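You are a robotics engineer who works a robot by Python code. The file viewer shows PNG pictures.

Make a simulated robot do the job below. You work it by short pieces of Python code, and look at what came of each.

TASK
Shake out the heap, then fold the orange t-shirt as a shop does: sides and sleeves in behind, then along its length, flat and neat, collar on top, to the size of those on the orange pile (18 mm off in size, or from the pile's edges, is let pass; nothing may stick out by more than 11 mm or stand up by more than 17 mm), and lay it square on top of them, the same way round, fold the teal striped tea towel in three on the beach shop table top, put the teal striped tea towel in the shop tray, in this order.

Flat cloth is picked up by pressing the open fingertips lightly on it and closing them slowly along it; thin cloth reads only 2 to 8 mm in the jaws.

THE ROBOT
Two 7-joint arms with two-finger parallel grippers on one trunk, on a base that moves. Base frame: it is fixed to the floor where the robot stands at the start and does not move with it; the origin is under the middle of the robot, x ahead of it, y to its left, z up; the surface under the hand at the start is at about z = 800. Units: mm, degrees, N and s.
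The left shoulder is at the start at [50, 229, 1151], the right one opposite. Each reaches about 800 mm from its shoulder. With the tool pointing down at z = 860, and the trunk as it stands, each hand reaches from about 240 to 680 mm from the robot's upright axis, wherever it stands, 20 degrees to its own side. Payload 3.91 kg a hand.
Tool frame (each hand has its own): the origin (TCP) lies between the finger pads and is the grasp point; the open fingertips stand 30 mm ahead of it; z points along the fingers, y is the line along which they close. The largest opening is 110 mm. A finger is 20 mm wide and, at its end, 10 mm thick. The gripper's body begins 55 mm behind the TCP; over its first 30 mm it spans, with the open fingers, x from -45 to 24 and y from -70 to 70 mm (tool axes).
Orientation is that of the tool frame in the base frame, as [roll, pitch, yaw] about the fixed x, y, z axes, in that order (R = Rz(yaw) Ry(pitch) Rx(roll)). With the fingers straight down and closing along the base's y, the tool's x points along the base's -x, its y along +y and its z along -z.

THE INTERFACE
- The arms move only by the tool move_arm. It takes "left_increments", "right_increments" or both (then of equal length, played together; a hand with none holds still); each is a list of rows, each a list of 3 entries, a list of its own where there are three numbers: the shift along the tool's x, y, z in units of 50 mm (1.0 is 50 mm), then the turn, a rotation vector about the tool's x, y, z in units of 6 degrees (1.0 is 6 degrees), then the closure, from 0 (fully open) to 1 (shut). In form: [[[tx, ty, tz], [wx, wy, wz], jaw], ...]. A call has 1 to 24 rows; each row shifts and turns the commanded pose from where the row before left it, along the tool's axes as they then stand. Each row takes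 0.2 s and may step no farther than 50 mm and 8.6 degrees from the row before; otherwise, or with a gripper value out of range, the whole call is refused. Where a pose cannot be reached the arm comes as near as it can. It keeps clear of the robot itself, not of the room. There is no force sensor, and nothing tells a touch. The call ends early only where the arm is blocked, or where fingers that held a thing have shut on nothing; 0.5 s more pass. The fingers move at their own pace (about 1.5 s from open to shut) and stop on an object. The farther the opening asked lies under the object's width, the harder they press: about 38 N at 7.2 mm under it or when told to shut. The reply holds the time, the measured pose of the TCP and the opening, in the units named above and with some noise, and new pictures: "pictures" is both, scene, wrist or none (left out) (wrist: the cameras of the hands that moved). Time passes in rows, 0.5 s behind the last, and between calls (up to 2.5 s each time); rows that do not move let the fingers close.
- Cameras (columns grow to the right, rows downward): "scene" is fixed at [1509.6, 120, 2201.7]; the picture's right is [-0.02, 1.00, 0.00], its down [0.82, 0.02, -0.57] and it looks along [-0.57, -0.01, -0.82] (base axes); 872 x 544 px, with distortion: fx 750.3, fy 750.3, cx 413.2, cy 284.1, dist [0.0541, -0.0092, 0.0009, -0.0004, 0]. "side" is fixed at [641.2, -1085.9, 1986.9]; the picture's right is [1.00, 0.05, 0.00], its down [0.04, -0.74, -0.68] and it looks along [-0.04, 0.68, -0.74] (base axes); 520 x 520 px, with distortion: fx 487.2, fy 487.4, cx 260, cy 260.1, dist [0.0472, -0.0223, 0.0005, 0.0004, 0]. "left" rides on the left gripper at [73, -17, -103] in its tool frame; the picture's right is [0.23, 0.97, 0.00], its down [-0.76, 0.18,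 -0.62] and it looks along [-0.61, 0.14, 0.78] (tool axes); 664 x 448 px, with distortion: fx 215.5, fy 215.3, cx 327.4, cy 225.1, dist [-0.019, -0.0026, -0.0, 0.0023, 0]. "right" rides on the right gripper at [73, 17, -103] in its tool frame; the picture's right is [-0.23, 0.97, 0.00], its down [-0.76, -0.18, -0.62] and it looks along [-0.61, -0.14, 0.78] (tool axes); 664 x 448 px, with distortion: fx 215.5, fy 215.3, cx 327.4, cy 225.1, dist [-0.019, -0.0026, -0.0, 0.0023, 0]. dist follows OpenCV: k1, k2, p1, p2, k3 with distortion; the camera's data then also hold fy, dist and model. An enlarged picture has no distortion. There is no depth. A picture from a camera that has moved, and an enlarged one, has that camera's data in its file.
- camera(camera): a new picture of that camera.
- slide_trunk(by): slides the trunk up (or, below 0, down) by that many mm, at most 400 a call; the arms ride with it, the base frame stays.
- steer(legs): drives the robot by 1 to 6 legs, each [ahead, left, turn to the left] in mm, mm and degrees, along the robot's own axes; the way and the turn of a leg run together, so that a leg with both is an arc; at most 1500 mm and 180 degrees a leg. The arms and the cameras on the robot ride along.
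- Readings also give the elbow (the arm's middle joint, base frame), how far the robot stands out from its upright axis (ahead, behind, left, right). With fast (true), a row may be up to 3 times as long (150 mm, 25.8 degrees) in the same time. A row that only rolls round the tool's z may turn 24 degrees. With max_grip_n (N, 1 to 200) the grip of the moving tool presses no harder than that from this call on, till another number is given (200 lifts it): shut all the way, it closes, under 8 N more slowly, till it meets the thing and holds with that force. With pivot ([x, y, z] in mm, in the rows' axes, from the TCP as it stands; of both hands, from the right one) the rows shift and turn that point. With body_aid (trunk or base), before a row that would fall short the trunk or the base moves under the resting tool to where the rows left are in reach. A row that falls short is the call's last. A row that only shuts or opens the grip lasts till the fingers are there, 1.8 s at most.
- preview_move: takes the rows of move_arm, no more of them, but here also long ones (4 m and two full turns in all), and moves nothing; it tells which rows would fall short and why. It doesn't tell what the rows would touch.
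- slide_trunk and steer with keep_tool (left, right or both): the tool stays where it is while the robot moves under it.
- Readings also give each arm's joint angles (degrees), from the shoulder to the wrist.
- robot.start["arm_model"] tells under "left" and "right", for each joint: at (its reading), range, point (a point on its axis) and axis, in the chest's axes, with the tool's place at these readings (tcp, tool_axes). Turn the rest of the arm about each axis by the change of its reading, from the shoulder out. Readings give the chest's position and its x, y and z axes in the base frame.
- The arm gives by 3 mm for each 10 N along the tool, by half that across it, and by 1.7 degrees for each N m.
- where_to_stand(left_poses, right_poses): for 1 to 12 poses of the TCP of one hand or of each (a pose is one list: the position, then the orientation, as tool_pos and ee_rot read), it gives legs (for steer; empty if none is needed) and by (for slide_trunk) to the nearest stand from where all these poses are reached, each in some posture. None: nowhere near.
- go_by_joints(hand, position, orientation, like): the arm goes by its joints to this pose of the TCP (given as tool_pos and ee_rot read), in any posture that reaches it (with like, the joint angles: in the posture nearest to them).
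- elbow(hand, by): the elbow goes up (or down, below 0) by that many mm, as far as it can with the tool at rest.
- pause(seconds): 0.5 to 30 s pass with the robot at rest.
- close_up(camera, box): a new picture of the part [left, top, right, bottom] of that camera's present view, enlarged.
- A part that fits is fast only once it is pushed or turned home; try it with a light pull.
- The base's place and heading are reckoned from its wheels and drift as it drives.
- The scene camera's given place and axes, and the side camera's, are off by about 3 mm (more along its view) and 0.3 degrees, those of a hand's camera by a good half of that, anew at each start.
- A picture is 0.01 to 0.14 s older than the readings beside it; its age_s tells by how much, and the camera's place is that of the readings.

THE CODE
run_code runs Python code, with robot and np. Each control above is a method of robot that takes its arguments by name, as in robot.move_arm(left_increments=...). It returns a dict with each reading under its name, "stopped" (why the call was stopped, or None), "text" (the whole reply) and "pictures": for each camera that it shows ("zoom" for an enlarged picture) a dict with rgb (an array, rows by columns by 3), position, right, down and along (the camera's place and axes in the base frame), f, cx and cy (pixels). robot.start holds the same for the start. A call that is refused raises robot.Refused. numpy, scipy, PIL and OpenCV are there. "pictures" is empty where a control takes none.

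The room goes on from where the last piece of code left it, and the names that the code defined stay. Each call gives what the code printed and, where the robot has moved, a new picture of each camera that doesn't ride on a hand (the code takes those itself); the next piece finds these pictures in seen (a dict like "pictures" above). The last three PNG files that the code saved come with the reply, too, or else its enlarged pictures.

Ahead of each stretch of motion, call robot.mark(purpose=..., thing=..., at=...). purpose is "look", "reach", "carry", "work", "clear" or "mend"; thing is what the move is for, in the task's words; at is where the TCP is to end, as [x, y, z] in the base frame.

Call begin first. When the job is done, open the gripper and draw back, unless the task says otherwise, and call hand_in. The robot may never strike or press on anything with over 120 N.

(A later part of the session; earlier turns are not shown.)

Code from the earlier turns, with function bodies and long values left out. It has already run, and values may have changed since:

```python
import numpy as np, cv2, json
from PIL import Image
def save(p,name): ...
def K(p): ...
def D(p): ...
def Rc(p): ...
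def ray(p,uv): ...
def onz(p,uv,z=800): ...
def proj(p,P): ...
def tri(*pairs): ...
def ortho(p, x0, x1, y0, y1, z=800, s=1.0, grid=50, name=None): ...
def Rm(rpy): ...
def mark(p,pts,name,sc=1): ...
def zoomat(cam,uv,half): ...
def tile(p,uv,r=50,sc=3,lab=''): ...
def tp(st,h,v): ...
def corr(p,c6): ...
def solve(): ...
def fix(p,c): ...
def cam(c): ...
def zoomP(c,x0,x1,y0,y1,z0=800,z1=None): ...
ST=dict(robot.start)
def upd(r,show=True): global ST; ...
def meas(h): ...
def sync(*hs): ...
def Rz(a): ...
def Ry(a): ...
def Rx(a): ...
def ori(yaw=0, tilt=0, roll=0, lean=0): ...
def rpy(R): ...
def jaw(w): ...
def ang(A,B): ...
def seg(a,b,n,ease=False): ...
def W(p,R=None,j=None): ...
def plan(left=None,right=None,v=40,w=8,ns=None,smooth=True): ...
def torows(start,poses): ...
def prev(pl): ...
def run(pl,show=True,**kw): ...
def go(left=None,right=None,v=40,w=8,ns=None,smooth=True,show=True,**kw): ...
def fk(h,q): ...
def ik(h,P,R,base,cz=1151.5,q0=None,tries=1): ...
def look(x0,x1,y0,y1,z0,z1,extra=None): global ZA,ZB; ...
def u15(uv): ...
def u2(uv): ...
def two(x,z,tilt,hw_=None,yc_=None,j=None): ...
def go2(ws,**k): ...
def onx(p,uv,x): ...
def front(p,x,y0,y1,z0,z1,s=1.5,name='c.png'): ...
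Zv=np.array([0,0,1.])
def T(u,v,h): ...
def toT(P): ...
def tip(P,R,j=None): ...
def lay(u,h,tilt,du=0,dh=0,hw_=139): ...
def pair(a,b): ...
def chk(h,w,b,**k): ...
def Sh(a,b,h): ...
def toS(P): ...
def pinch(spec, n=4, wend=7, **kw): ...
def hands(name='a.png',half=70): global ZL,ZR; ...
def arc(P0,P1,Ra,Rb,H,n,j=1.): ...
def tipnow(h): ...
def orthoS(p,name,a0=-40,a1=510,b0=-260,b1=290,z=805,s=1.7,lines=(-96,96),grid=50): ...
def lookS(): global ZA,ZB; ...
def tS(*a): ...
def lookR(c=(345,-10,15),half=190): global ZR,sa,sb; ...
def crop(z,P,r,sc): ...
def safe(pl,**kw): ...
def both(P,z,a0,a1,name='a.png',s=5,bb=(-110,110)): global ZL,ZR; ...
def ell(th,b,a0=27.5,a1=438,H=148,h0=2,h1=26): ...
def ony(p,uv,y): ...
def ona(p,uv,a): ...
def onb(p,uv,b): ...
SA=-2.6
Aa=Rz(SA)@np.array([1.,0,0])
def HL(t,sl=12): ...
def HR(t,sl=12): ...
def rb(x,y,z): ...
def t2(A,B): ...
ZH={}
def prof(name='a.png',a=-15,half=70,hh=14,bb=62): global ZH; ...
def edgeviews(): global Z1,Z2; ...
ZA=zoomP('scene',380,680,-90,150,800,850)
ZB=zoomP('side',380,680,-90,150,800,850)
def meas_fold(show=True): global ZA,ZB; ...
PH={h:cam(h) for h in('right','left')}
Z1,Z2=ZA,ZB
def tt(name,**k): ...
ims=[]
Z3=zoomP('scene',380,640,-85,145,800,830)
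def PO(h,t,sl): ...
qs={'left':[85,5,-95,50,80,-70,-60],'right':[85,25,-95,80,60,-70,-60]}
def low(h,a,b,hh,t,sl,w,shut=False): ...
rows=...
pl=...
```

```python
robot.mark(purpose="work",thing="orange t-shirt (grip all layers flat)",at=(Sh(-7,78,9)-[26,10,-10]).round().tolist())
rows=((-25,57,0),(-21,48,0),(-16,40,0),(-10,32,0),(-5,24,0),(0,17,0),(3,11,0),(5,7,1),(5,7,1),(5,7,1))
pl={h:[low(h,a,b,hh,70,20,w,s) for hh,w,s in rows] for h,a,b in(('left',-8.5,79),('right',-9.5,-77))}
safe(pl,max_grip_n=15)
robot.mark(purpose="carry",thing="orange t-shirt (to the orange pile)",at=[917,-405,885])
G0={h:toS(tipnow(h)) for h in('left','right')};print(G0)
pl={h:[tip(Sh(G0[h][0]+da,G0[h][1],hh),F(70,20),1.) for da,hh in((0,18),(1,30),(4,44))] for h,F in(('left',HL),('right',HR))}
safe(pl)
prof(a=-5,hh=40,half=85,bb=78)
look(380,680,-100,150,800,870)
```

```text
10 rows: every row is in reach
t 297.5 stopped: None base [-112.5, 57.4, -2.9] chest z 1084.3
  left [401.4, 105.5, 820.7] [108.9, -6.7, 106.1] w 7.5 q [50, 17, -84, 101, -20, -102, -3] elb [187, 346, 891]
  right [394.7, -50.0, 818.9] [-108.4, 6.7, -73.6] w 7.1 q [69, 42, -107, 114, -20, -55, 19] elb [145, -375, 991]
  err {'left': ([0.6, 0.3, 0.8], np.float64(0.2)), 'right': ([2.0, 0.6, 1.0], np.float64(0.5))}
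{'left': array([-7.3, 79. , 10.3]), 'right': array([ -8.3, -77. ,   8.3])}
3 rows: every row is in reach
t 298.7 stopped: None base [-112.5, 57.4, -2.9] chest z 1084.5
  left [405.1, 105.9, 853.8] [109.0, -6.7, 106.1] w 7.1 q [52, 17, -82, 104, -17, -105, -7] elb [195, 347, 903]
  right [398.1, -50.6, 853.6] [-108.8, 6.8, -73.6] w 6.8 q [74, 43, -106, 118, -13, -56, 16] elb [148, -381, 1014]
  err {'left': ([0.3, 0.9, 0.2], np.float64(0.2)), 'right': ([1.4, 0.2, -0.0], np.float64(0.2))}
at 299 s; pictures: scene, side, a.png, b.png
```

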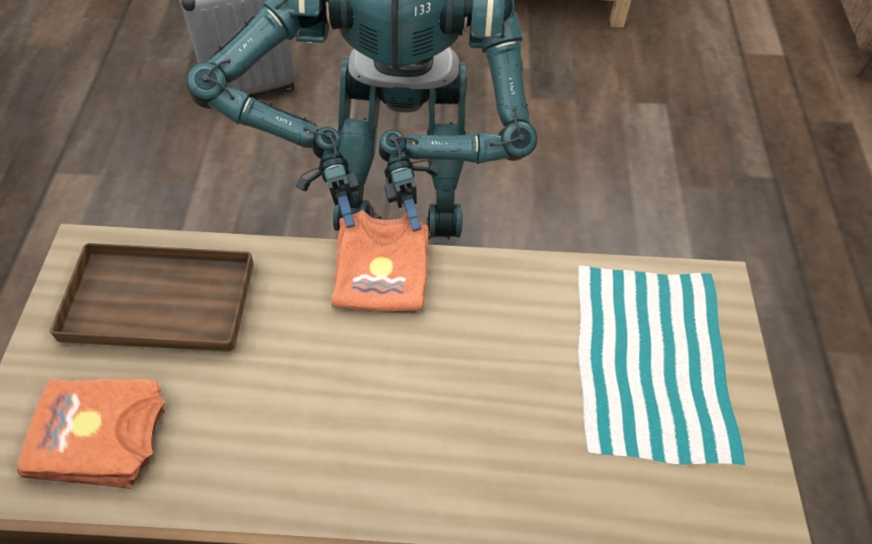

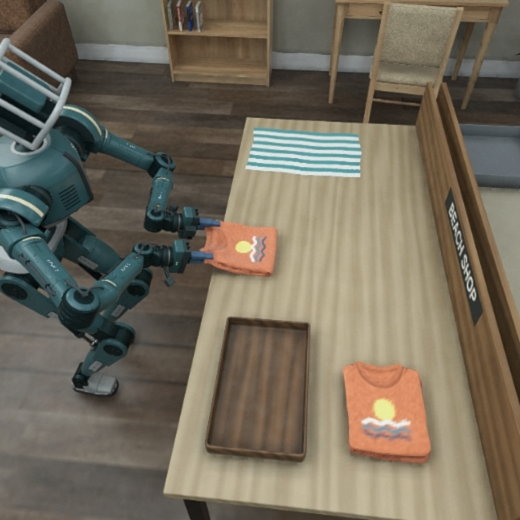

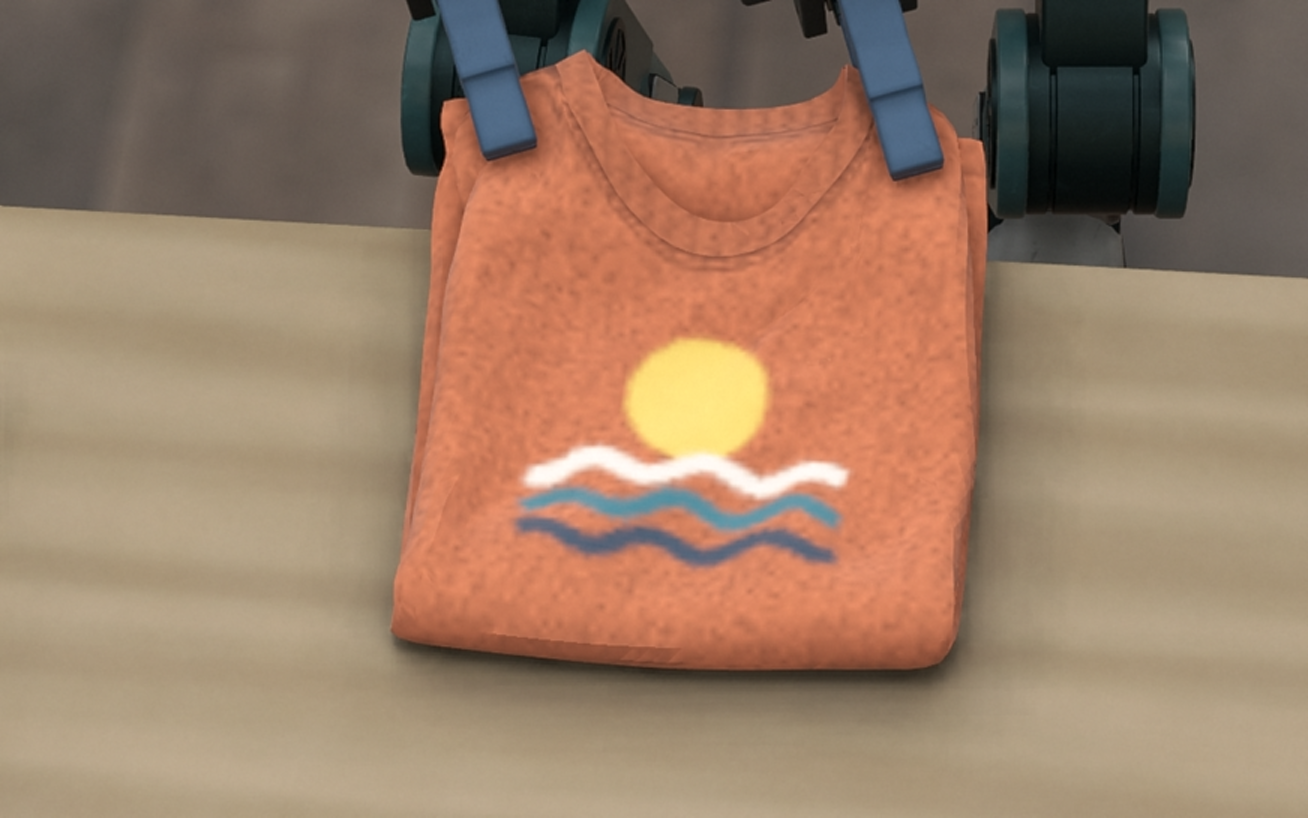

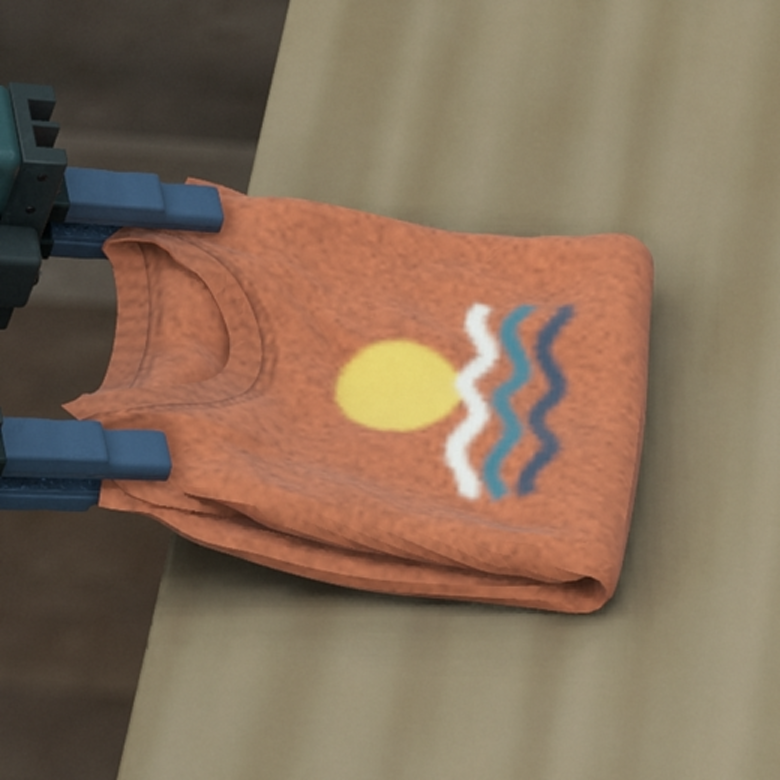

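```python
def pairw(C,yaw,t,sl=20,half=78,j=1.):
    u=Rz(yaw)@np.array([0,1.,0]);C=np.array(C,float)
    return {'left':tip(C+half*u+[0,0,1],ori(yaw,t,-90,sl),j),'right':tip(C-half*u-[0,0,1],ori(yaw,t,90,sl),j)}
def pairplan(L,**k):
    pl={'left':[],'right':[]}
    for x in L:
        w=pairw(*x,**k)
        for h in pl:pl[h].append(w[h])
    return pl
lift=[(Sh(a,1,hh),SA,t) for a,hh,t in((11,60,70),(26,85,69),(48,112,68),(75,140,66),(104,168,64),(132,196,62),(156,224,60),(172,250,58),(178,268,56))]
turn=[]
for i in range(1,15):
    s=i/14;e=s*s*(3-2*s)*.5+.5*s
    turn.append((Sh(178+(70-178)*e,1+(-105-1)*e,268+10*min(1,s*3)),SA+(-90-SA)*e,56))
pl=pairplan(lift+turn)
q={h:ST[h+'_joint angles'] for h in pl}
for i in range(0,len(lift+turn),2):
    o=[]
    for h in pl:
        e,q[h],el=ik(h,pl[h][i][0],pl[h][i][1],ST['robot x, y, heading'],cz=1084,q0=q[h]);o.append((e,q[h],el))
    print(i,o)
prev(pl)
```

```text
0 [(0.0, [36, 10, -59, 103, -34, -95, -27], [140.0, 312.0, 841.0]), (0.0, [47, 41, -71, 116, -5, -51, -14], [100.0, -374.0, 922.0])]
2 [(0.0, [36, 1, -45, 99, -36, -91, -43], [143.0, 263.0, 842.0]), (0.0, [47, 36, -56, 112, 12, -54, -32], [116.0, -351.0, 914.0])]
4 [(0.0, [55, 2, -47, 87, -19, -95, -41], [210.0, 267.0, 917.0]), (0.0, [62, 32, -57, 100, 29, -56, -39], [163.0, -335.0, 964.0])]
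6 [(0.0, [71, 1, -49, 70, -4, -92, -42], [246.0, 256.0, 998.0]), (0.0, [76, 27, -61, 84, 45, -55, -47], [197.0, -313.0, 1026.0])]
8 [(0.0, [86, 0, -59, 56, 13, -90, -41], [258.0, 252.0, 1073.0]), (0.0, [88, 24, -67, 72, 58, -56, -52], [212.0, -295.0, 1080.0])]
10 [(0.0, [91, 6, -69, 62, 27, -84, -40], [259.0, 283.0, 1095.0]), (0.0, [91, 26, -72, 81, 51, -62, -35], [206.0, -308.0, 1094.0])]
12 [(0.0, [97, 12, -80, 66, 42, -71, -42], [256.0, 313.0, 1125.0]), (0.0, [98, 27, -82, 89, 46, -72, -14], [201.0, -312.0, 1126.0])]
14 [(0.0, [94, 14, -76, 68, 48, -62, -57], [255.0, 326.0, 1112.0]), (0.0, [109, 24, -95, 94, 50, -83, 7], [196.0, -294.0, 1179.0])]
16 [(0.0, [93, 14, -72, 65, 60, -54, -76], [256.0, 325.0, 1104.0]), (0.0, [120, 15, -108, 93, 61, -92, 25], [188.0, -251.0, 1231.0])]
18 [(0.0, [92, 11, -69, 57, 77, -51, -100], [258.0, 310.0, 1101.0]), (0.0, [126, 6, -116, 88, 74, -98, 37], [180.0, -202.0, 1260.0])]
20 [(0.0, [91, 6, -63, 47, 89, -54, -122], [259.0, 281.0, 1098.0]), (0.0, [128, -1, -120, 80, 84, -104, 43], [177.0, -164.0, 1267.0])]
22 [(0.0, [91, 0, -58, 37, 95, -59, -137], [257.0, 251.0, 1102.0]), (0.0, [128, -5, -122, 74, 90, -108, 47], [177.0, -142.0, 1264.0])]
23 rows: every row is in reach
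at 299 s; pictures: scene, side
```

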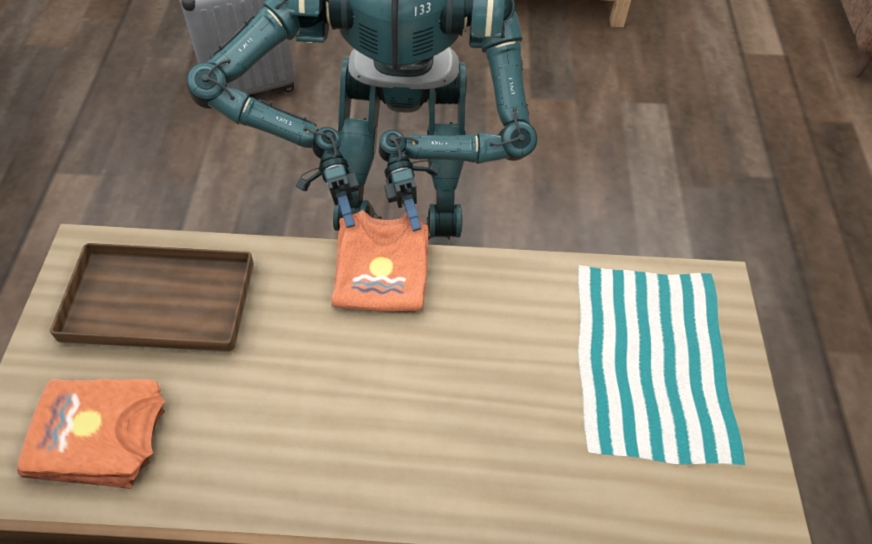

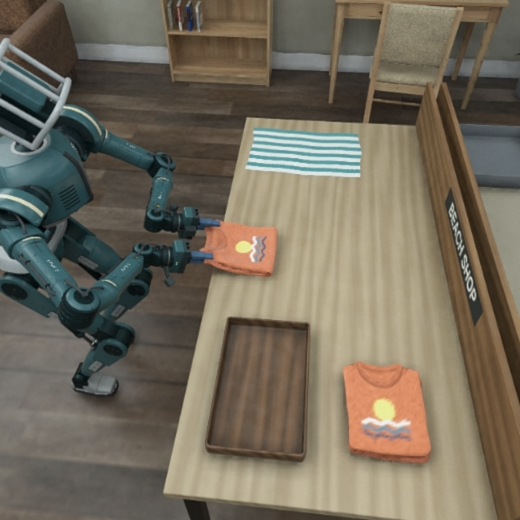

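```python
run(pl)
look(380,640,-200,60,820,1120)
hands('c.png',110)
```

```text
t 304.0 stopped: None base [-112.5, 57.5, -2.9] chest z 1084.6
  left [565.3, -49.2, 1095.4] [122.3, -11.0, 16.7] w 7.1 q [87, -4, -41, 38, 78, -65, -137] elb [258, 237, 1083]
  right [408.9, -49.2, 1092.2] [-122.1, 11.2, -163.3] w 6.8 q [127, -4, -121, 75, 90, -109, 47] elb [181, -143, 1263]
  err {'left': ([1.0, 0.5, 0.6], np.float64(0.1)), 'right': ([0.6, 0.5, -0.6], np.float64(0.3))}
at 306 s; pictures: scene, side, a.png, b.png, c.png
```

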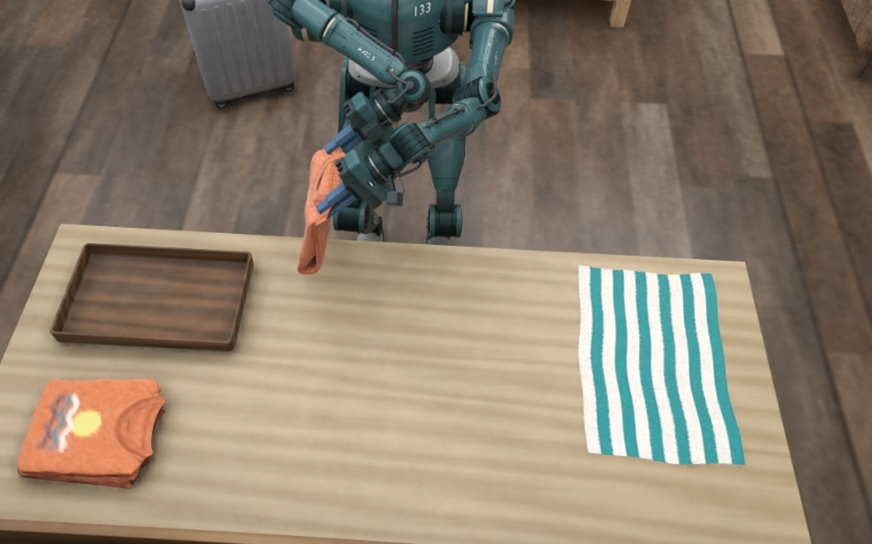

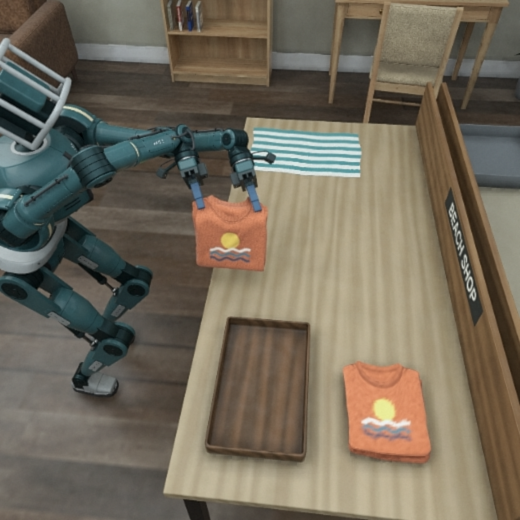

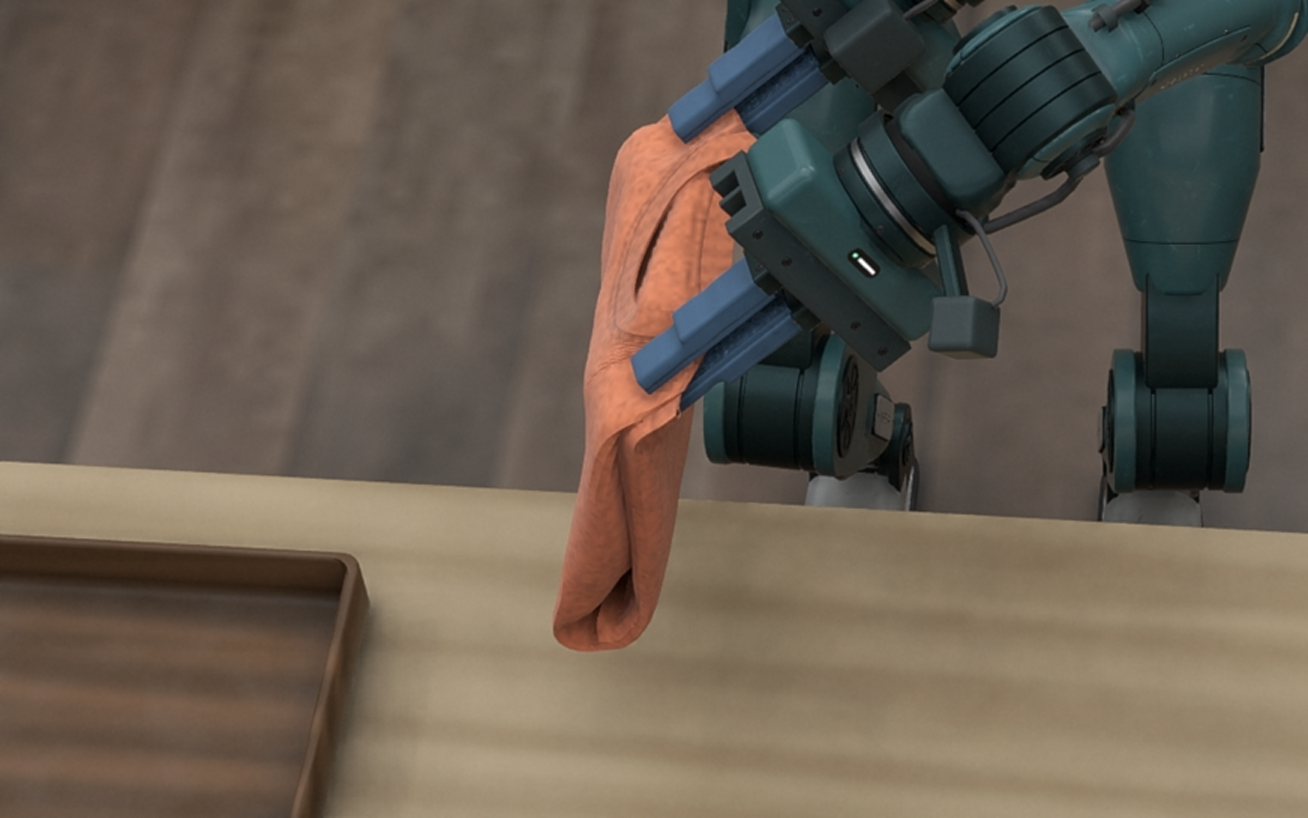

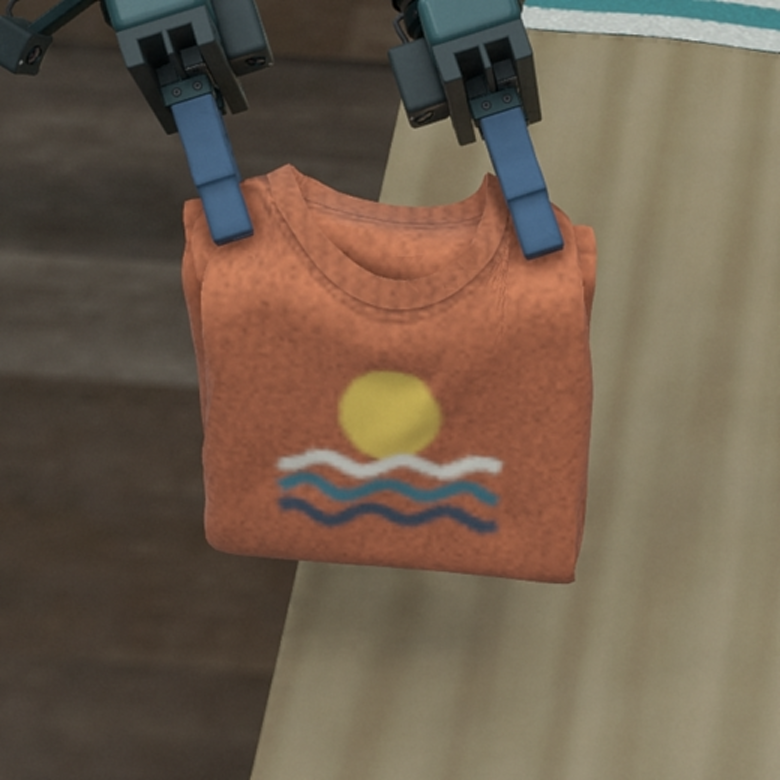

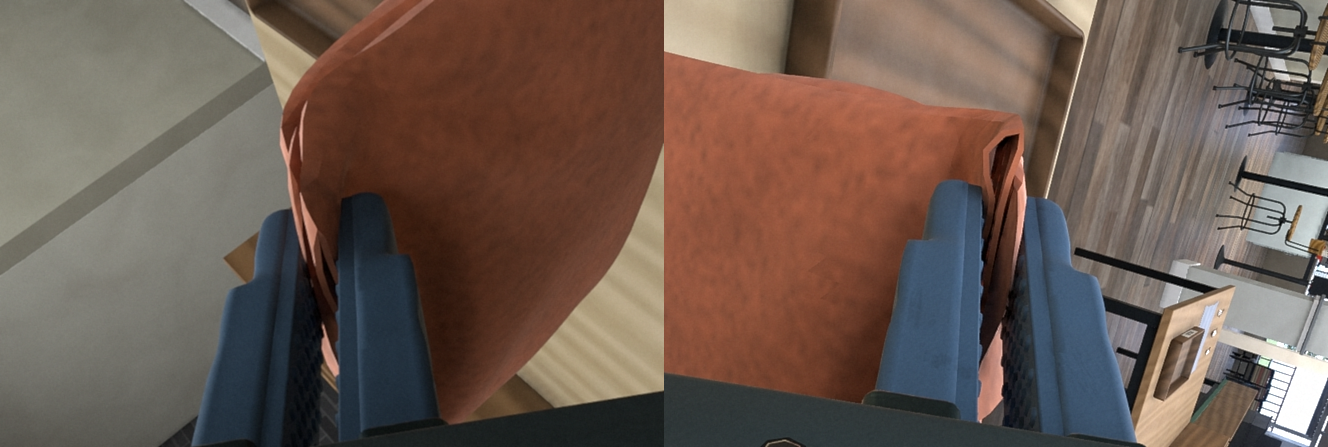

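```python
X,e=tri((ZA,u15((590,650))),(ZB,u15((572,582))));print('bottom far corner',X,e)
def drive(x,y,hd,**k):
    bx,by,bh=ST['robot x, y, heading'];m=(bh+hd)/2;d=Rz(-m)@np.array([x-bx,y-by,0])
    r=robot.steer(legs=[[round(float(d[0]),1),round(float(d[1]),1),round(float(hd-bh),1)]],**k);upd(r);sync();return r
r=drive(256,-422,-2.9)
bx,by,bh=ST['robot x, y, heading']
if not r['stopped'] and bx<280:r=drive(287,-432,-2.9)
print([tipnow(h).round(1) for h in('left','right')])
look(780,1060,-690,-340,800,1100)
```

```text
bottom far corner [ 592.8 -124.2  887.8] [1.4, 1.4]
t 314.6 stopped: stopped in leg 1: the robot was blocked (the scanner: something stands in the base's way); the commanded pose is now the measured one base [257.3, -422.9, -2.9] chest z 1084.6
  left [934.6, -532.3, 1095.5] [122.4, -11.0, 16.7] w 7.1 q [87, -4, -41, 38, 77, -65, -136] elb [629, -245, 1082]
  right [778.6, -532.1, 1092.4] [-122.1, 11.2, -163.4] w 6.8 q [127, -4, -121, 75, 89, -109, 47] elb [551, -626, 1263]
[array([ 944.8, -555.7, 1079.7]), array([ 788.8, -555.6, 1076.8])]
at 315 s; pictures: scene, side, a.png, b.png
```

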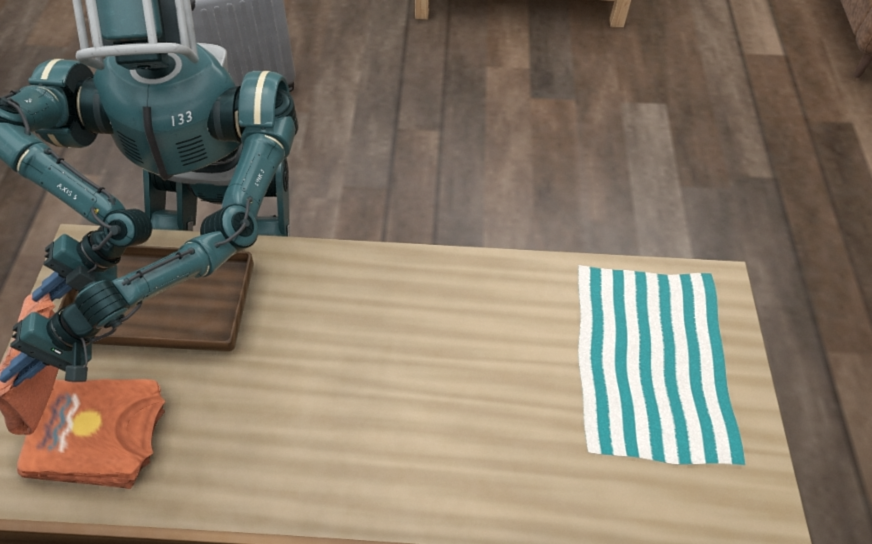

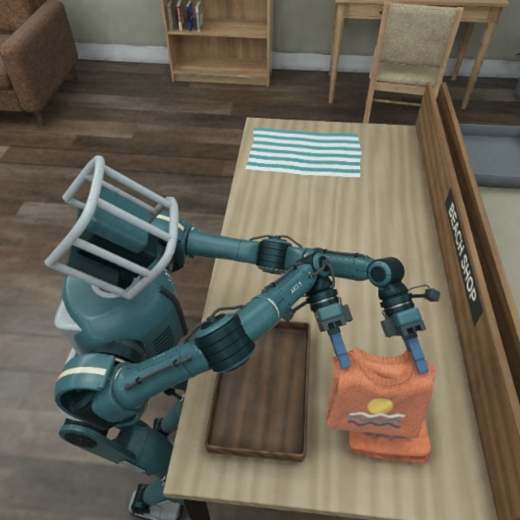

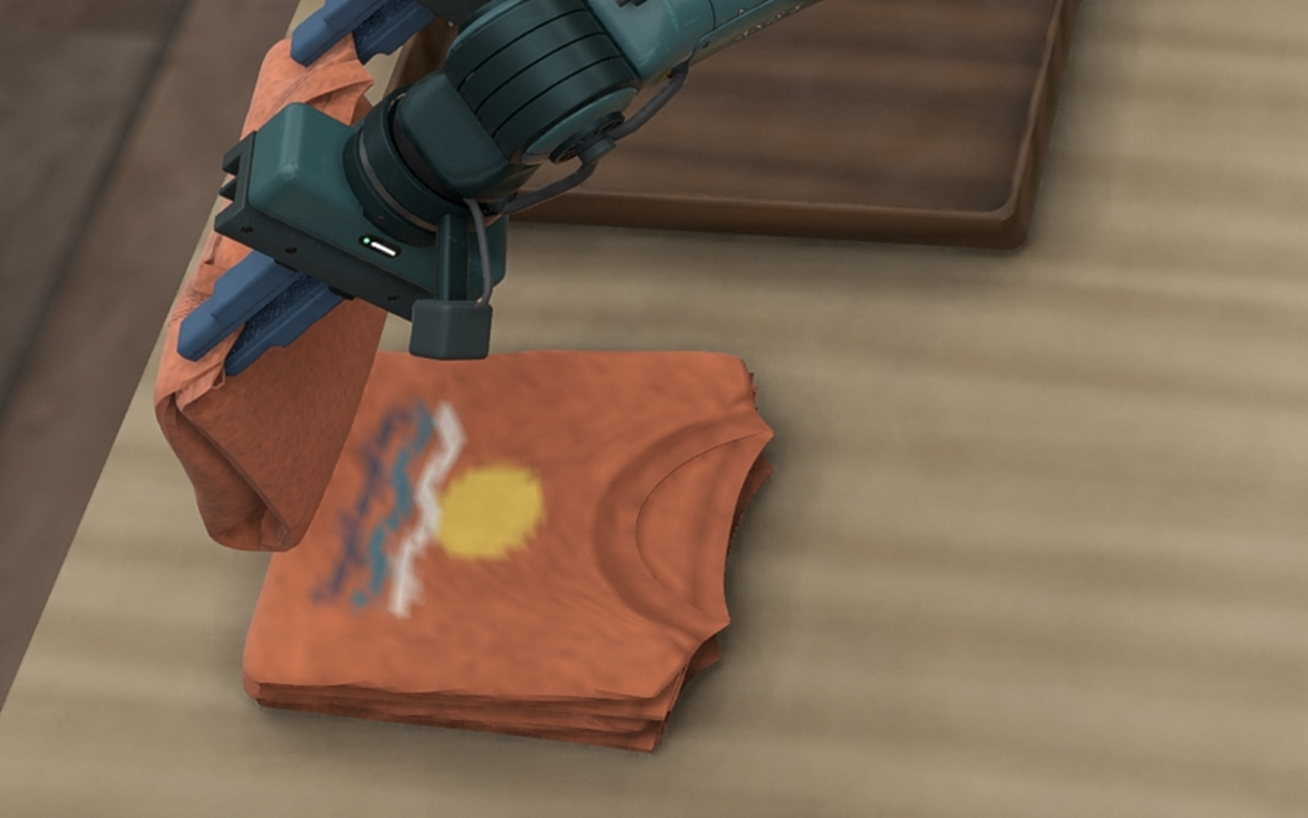

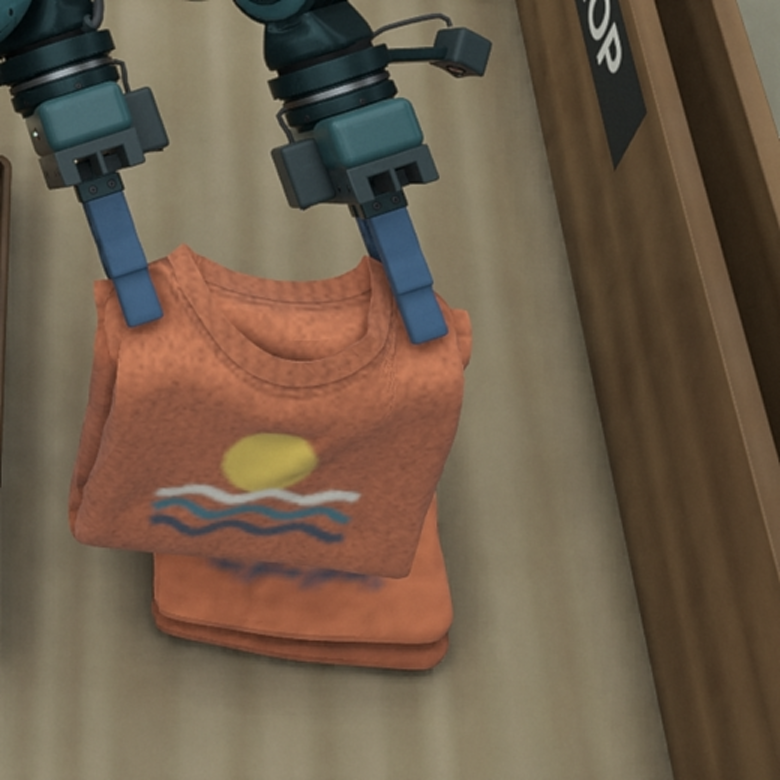

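```python
def corners(h,w=None):
    p,R=meas(h);w=ST[h+'_width'] if w is None else w;up=np.sign(R[2,1]) if abs(R[2,1])>.2 else 1
    return [p+R@np.array([sx*10,up*w/2,30]) for sx in(-1,1)]
Z1=zoomP('scene',770,970,-600,-520,1060,1110);Z2=zoomP('side',770,970,-600,-520,1060,1110)
ims=[]
for Z,sc,nm in((Z1,1.5,'a.png'),(Z2,2,'b.png')):
    im=cv2.resize(Z['rgb'],None,fx=sc,fy=sc,interpolation=cv2.INTER_CUBIC)
    for h in('left','right'):
        uv=(proj(Z,corners(h))+.5)*sc-.5;print(nm,h,uv.round().tolist())
        for u in uv:cv2.circle(im,(int(u[0]),int(u[1])),3,(255,255,0),-1)
    Image.fromarray(im).save(nm)
Z3=zoomP('side',50,600,-780,-200,0,800)
Image.fromarray(cv2.resize(Z3['rgb'],None,fx=2,fy=2,interpolation=cv2.INTER_CUBIC)).save('c.png')
print([c.round(1) for h in('left','right') for c in corners(h)],ST['stands out'])
```

```text
a.png left [[357.0, 640.0], [349.0, 702.0]]
a.png right [[548.0, 172.0], [554.0, 120.0]]
b.png left [[794.0, 546.0], [880.0, 519.0]]
b.png right [[169.0, 491.0], [83.0, 518.0]]
[array([ 935.4, -560.5, 1080.8]), array([ 954.2, -554.8, 1084.6]), array([ 798.2, -554.7, 1081.5]), array([ 779.4, -560.3, 1077.6])] [730.0, 300.0, 300.0, 300.0]
at 315 s; pictures: a.png, b.png, c.png
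```

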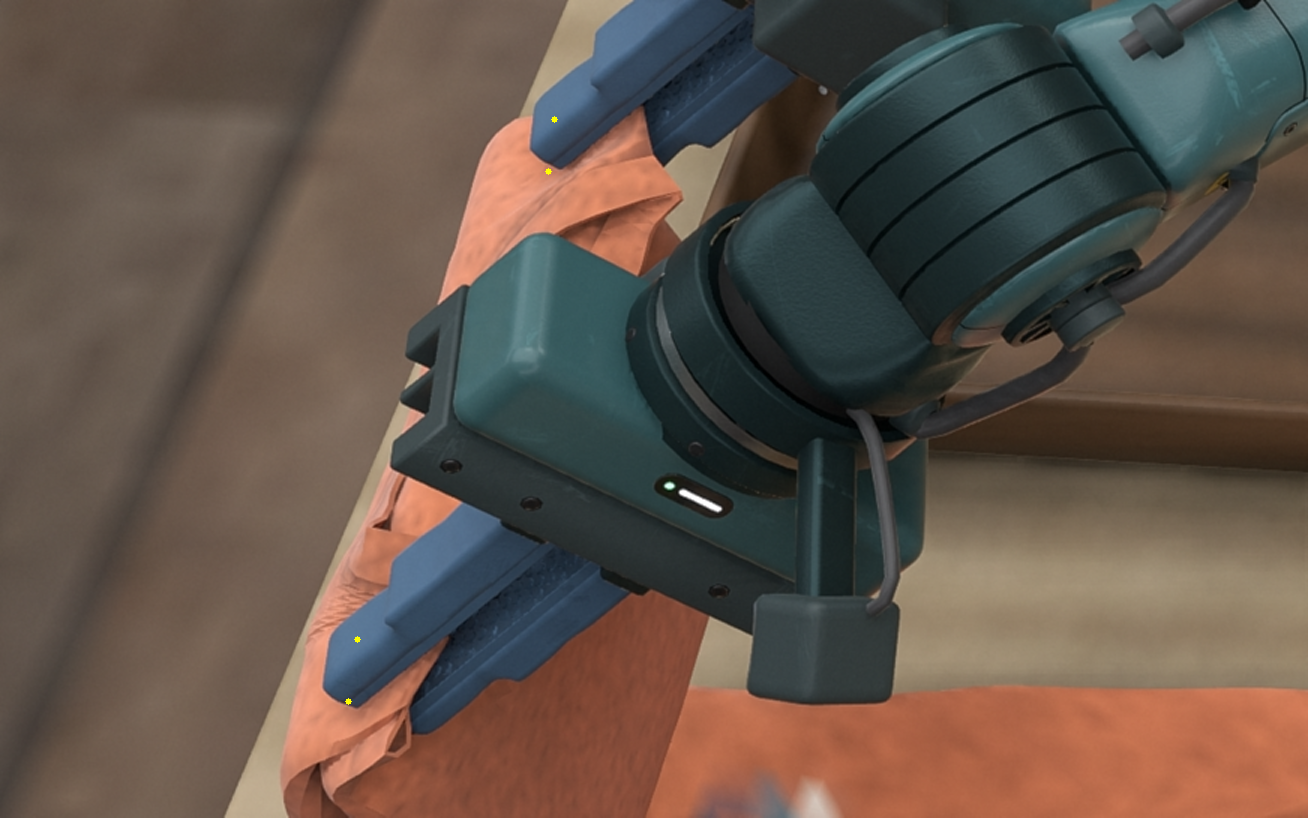

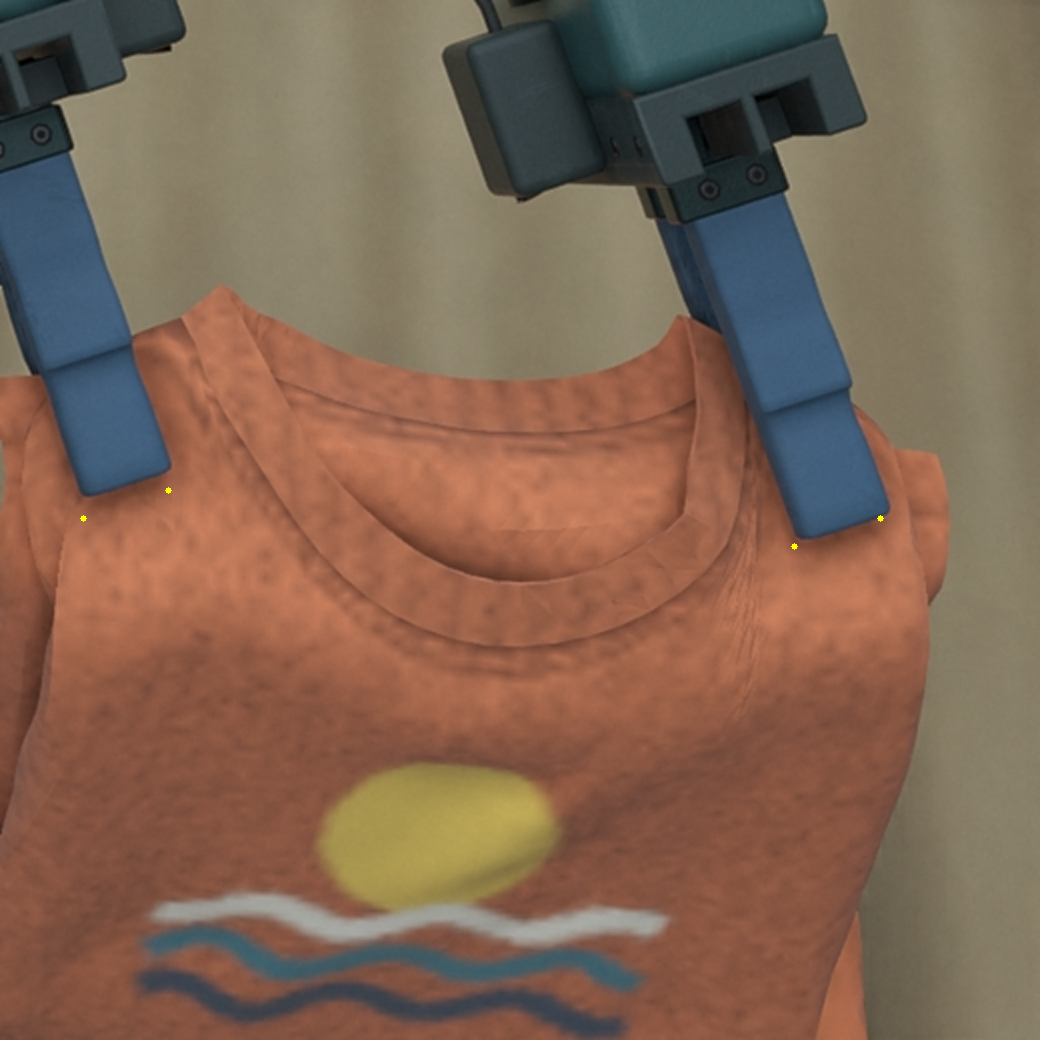

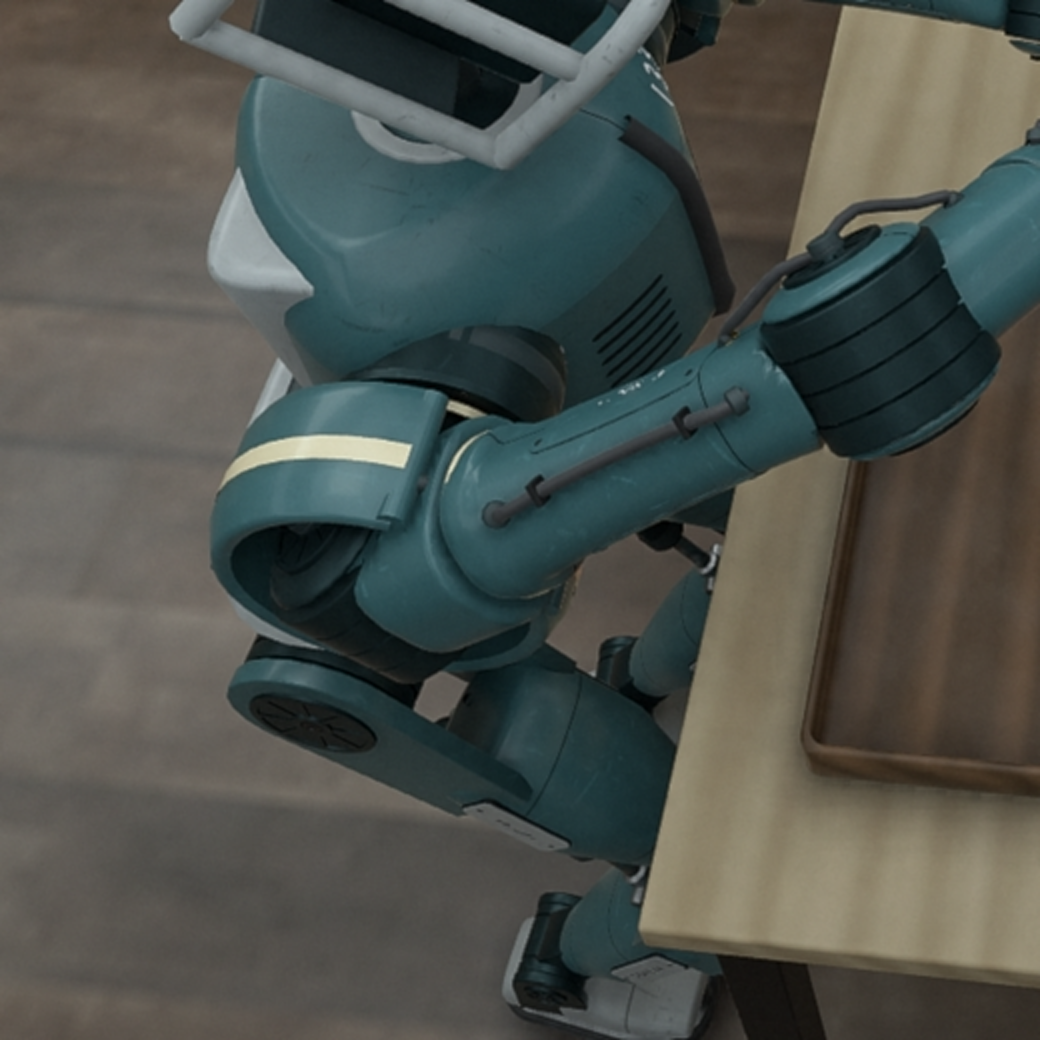

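```python
XC=917.5
def pw(y,z,t,sl=20,x=XC):return pairw([x,y,z],-90,t,sl)
keys=(('start',-572,1035,56),('mid',-500,955,54),('end45',-421,853,45),('end35',-421,853,35),('out',-378,868,38),('up',-370,930,35))
for b in((287,-398,0),(287,-398,-3),(287,-398,-7),(280,-404,-3)):
  for cz in(1084,1130):
    q={h:ST[h+'_joint angles'] for h in('left','right')};s=''
    for nm,y,z,t in keys:
        w=pw(y,z,t);s+=' | '+nm
        for h in q:
            e,q[h],el=ik(h,w[h][0],w[h][1],b,cz=cz,q0=q[h]);s+=f' {h[0]}:{e} j2={q[h][1]} j4={q[h][3]} j6={q[h][5]} j7={q[h][6]}'
    print(b,cz);print(s.replace(' | ','\n   '))
```

```text
(287, -398, 0) 1084

   start l:14.8 j2=-19 j4=8 j6=-52 j7=-155 r:0.0 j2=4 j4=82 j6=-105 j7=50
   mid l:0.0 j2=-7 j4=23 j6=-56 j7=-156 r:0.0 j2=-6 j4=71 j6=-107 j7=57
   end45 l:0.0 j2=3 j4=31 j6=-56 j7=-159 r:0.0 j2=-14 j4=55 j6=-106 j7=59
   end35 l:0.0 j2=0 j4=28 j6=-58 j7=-155 r:0.0 j2=-8 j4=63 j6=-99 j7=64
   out l:0.0 j2=8 j4=37 j6=-60 j7=-155 r:0.0 j2=-18 j4=49 j6=-104 j7=58
   up l:0.0 j2=9 j4=38 j6=-66 j7=-151 r:0.0 j2=-18 j4=50 j6=-104 j7=57
(287, -398, 0) 1130

   start l:12.5 j2=-19 j4=8 j6=-50 j7=-158 r:0.0 j2=4 j4=83 j6=-104 j7=55
   mid l:0.1 j2=-8 j4=19 j6=-53 j7=-162 r:0.0 j2=-6 j4=70 j6=-106 j7=59
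   end45 l:0.0 j2=-2 j4=21 j6=-53 j7=-168 r:0.0 j2=-15 j4=50 j6=-105 j7=58
   end35 l:0.1 j2=-4 j4=20 j6=-54 j7=-162 r:0.0 j2=-8 j4=60 j6=-98 j7=64
   out l:0.0 j2=6 j4=32 j6=-57 j7=-160 r:0.0 j2=-19 j4=45 j6=-103 j7=58
   up l:0.0 j2=9 j4=38 j6=-62 j7=-153 r:0.0 j2=-18 j4=50 j6=-103 j7=59
(287, -398, -3) 1084

   start l:5.8 j2=-16 j4=8 j6=-55 j7=-154 r:0.0 j2=1 j4=78 j6=-105 j7=48
   mid l:0.0 j2=2 j4=35 j6=-55 j7=-148 r:0.0 j2=-9 j4=67 j6=-107 j7=54
   end45 l:0.0 j2=10 j4=40 j6=-55 j7=-154 r:0.0 j2=-18 j4=49 j6=-106 j7=55
   end35 l:0.0 j2=8 j4=38 j6=-57 j7=-149 r:0.0 j2=-12 j4=59 j6=-100 j7=61
   out l:0.0 j2=15 j4=45 j6=-60 j7=-150 r:0.0 j2=-23 j4=43 j6=-104 j7=54
   up l:0.0 j2=16 j4=46 j6=-66 j7=-146 r:0.0 j2=-22 j4=45 j6=-104 j7=53
(287, -398, -3) 1130

   start l:3.4 j2=-16 j4=8 j6=-53 j7=-158 r:0.0 j2=1 j4=79 j6=-104 j7=53
   mid l:0.0 j2=1 j4=33 j6=-52 j7=-153 r:0.0 j2=-9 j4=66 j6=-107 j7=56
   end45 l:0.0 j2=7 j4=34 j6=-52 j7=-161 r:0.0 j2=-19 j4=45 j6=-105 j7=53
   end35 l:0.0 j2=5 j4=33 j6=-54 j7=-154 r:0.0 j2=-12 j4=56 j6=-99 j7=61
   out l:0.0 j2=13 j4=41 j6=-56 j7=-155 r:1.7 j2=-23 j4=41 j6=-105 j7=51
   up l:0.0 j2=16 j4=46 j6=-62 j7=-148 r:0.0 j2=-22 j4=44 j6=-103 j7=55
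(287, -398, -7) 1084

   start l:0.0 j2=-4 j4=27 j6=-55 j7=-143 r:0.0 j2=-4 j4=73 j6=-105 j7=45
   mid l:0.0 j2=10 j4=46 j6=-54 j7=-142 r:0.0 j2=-14 j4=61 j6=-108 j7=50
   end45 l:0.0 j2=18 j4=50 j6=-55 j7=-148 r:2.4 j2=-23 j4=43 j6=-110 j7=45
   end35 l:0.0 j2=16 j4=48 j6=-57 j7=-143 r:0.0 j2=-18 j4=52 j6=-100 j7=56
   out l:0.0 j2=23 j4=53 j6=-60 j7=-146 r:14.6 j2=-23 j4=47 j6=-106 j7=51
   up l:0.0 j2=24 j4=54 j6=-66 j7=-142 r:13.3 j2=-23 j4=47 j6=-107 j7=50
(287, -398, -7) 1130

   start l:0.0 j2=-2 j4=30 j6=-52 j7=-144 r:0.0 j2=-3 j4=74 j6=-105 j7=49
   mid l:0.0 j2=9 j4=45 j6=-51 j7=-146 r:0.0 j2=-14 j4=60 j6=-108 j7=52
   end45 l:0.0 j2=16 j4=45 j6=-52 j7=-154 r:6.2 j2=-23 j4=42 j6=-106 j7=46
   end35 l:0.0 j2=15 j4=45 j6=-53 j7=-147 r:0.0 j2=-18 j4=49 j6=-99 j7=55
   out l:0.0 j2=21 j4=50 j6=-56 j7=-150 r:17.0 j2=-23 j4=46 j6=-103 j7=51
   up l:0.0 j2=24 j4=54 j6=-62 j7=-144 r:13.5 j2=-23 j4=47 j6=-105 j7=52
(280, -404, -3) 1084

   start l:8.9 j2=-16 j4=8 j6=-55 j7=-155 r:0.0 j2=0 j4=75 j6=-105 j7=47
   mid l:0.0 j2=0 j4=31 j6=-56 j7=-152 r:0.0 j2=-10 j4=64 j6=-108 j7=52
   end45 l:0.0 j2=8 j4=36 j6=-56 j7=-157 r:0.0 j2=-20 j4=44 j6=-106 j7=51
   end35 l:0.0 j2=6 j4=34 j6=-58 j7=-152 r:0.0 j2=-14 j4=55 j6=-100 j7=59
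   out l:0.0 j2=14 j4=41 j6=-61 j7=-153 r:4.9 j2=-23 j4=41 j6=-107 j7=50
   up l:0.0 j2=15 j4=42 j6=-66 j7=-149 r:3.4 j2=-23 j4=42 j6=-108 j7=49
(280, -404, -3) 1130

   start l:6.6 j2=-16 j4=8 j6=-53 j7=-159 r:0.0 j2=0 j4=76 j6=-105 j7=51
   mid l:0.0 j2=-1 j4=29 j6=-53 j7=-157 r:0.0 j2=-10 j4=63 j6=-107 j7=54
   end45 l:0.0 j2=5 j4=29 j6=-53 j7=-165 r:0.0 j2=-22 j4=39 j6=-105 j7=50
   end35 l:0.0 j2=4 j4=28 j6=-55 j7=-157 r:0.0 j2=-14 j4=51 j6=-99 j7=58
   out l:0.0 j2=12 j4=37 j6=-57 j7=-158 r:7.6 j2=-23 j4=40 j6=-103 j7=51
   up l:0.0 j2=14 j4=42 j6=-63 j7=-151 r:3.7 j2=-23 j4=42 j6=-106 j7=51
at 315 s; pictures: none, as the robot has not moved
```

```python
r=drive(287,-396,-4.0)
print([tipnow(h).round(1) for h in('left','right')])
w=pw(-570,1046,60,24)
pl=plan(left=[w['left']],right=[w['right']],v=11,w=3)
safe(pl)
look(780,1060,-690,-340,800,1080)
```

```text
t 316.0 stopped: None base [287.3, -399.3, -4.0] chest z 1084.6
  left [961.7, -519.0, 1095.1] [122.4, -11.0, 15.6] w 7.1 q [87, -4, -41, 38, 77, -65, -136] elb [661, -226, 1082]
  right [805.6, -515.8, 1092.4] [-122.1, 11.2, -164.4] w 6.8 q [127, -4, -121, 75, 89, -109, 47] elb [576, -605, 1263]
[array([ 971.5, -542.6, 1079.3]), array([ 815.4, -539.4, 1076.8])]
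5 rows: every row is in reach
t 318.2 stopped: None base [287.4, -399.2, -4.0] chest z 1084.6
  left [982.3, -546.5, 1060.6] [117.7, -11.9, 21.3] w 7.1 q [84, -8, -41, 33, 75, -54, -138] elb [656, -248, 1066]
  right [826.5, -546.2, 1059.0] [-117.8, 11.8, -159.2] w 6.8 q [125, -1, -126, 81, 82, -103, 48] elb [585, -623, 1251]
  err {'left': ([-1.0, -0.2, -0.1], np.float64(0.3)), 'right': ([-0.8, 0.1, 0.3], np.float64(0.3))}
at 319 s; pictures: scene, side, a.png, b.png
```

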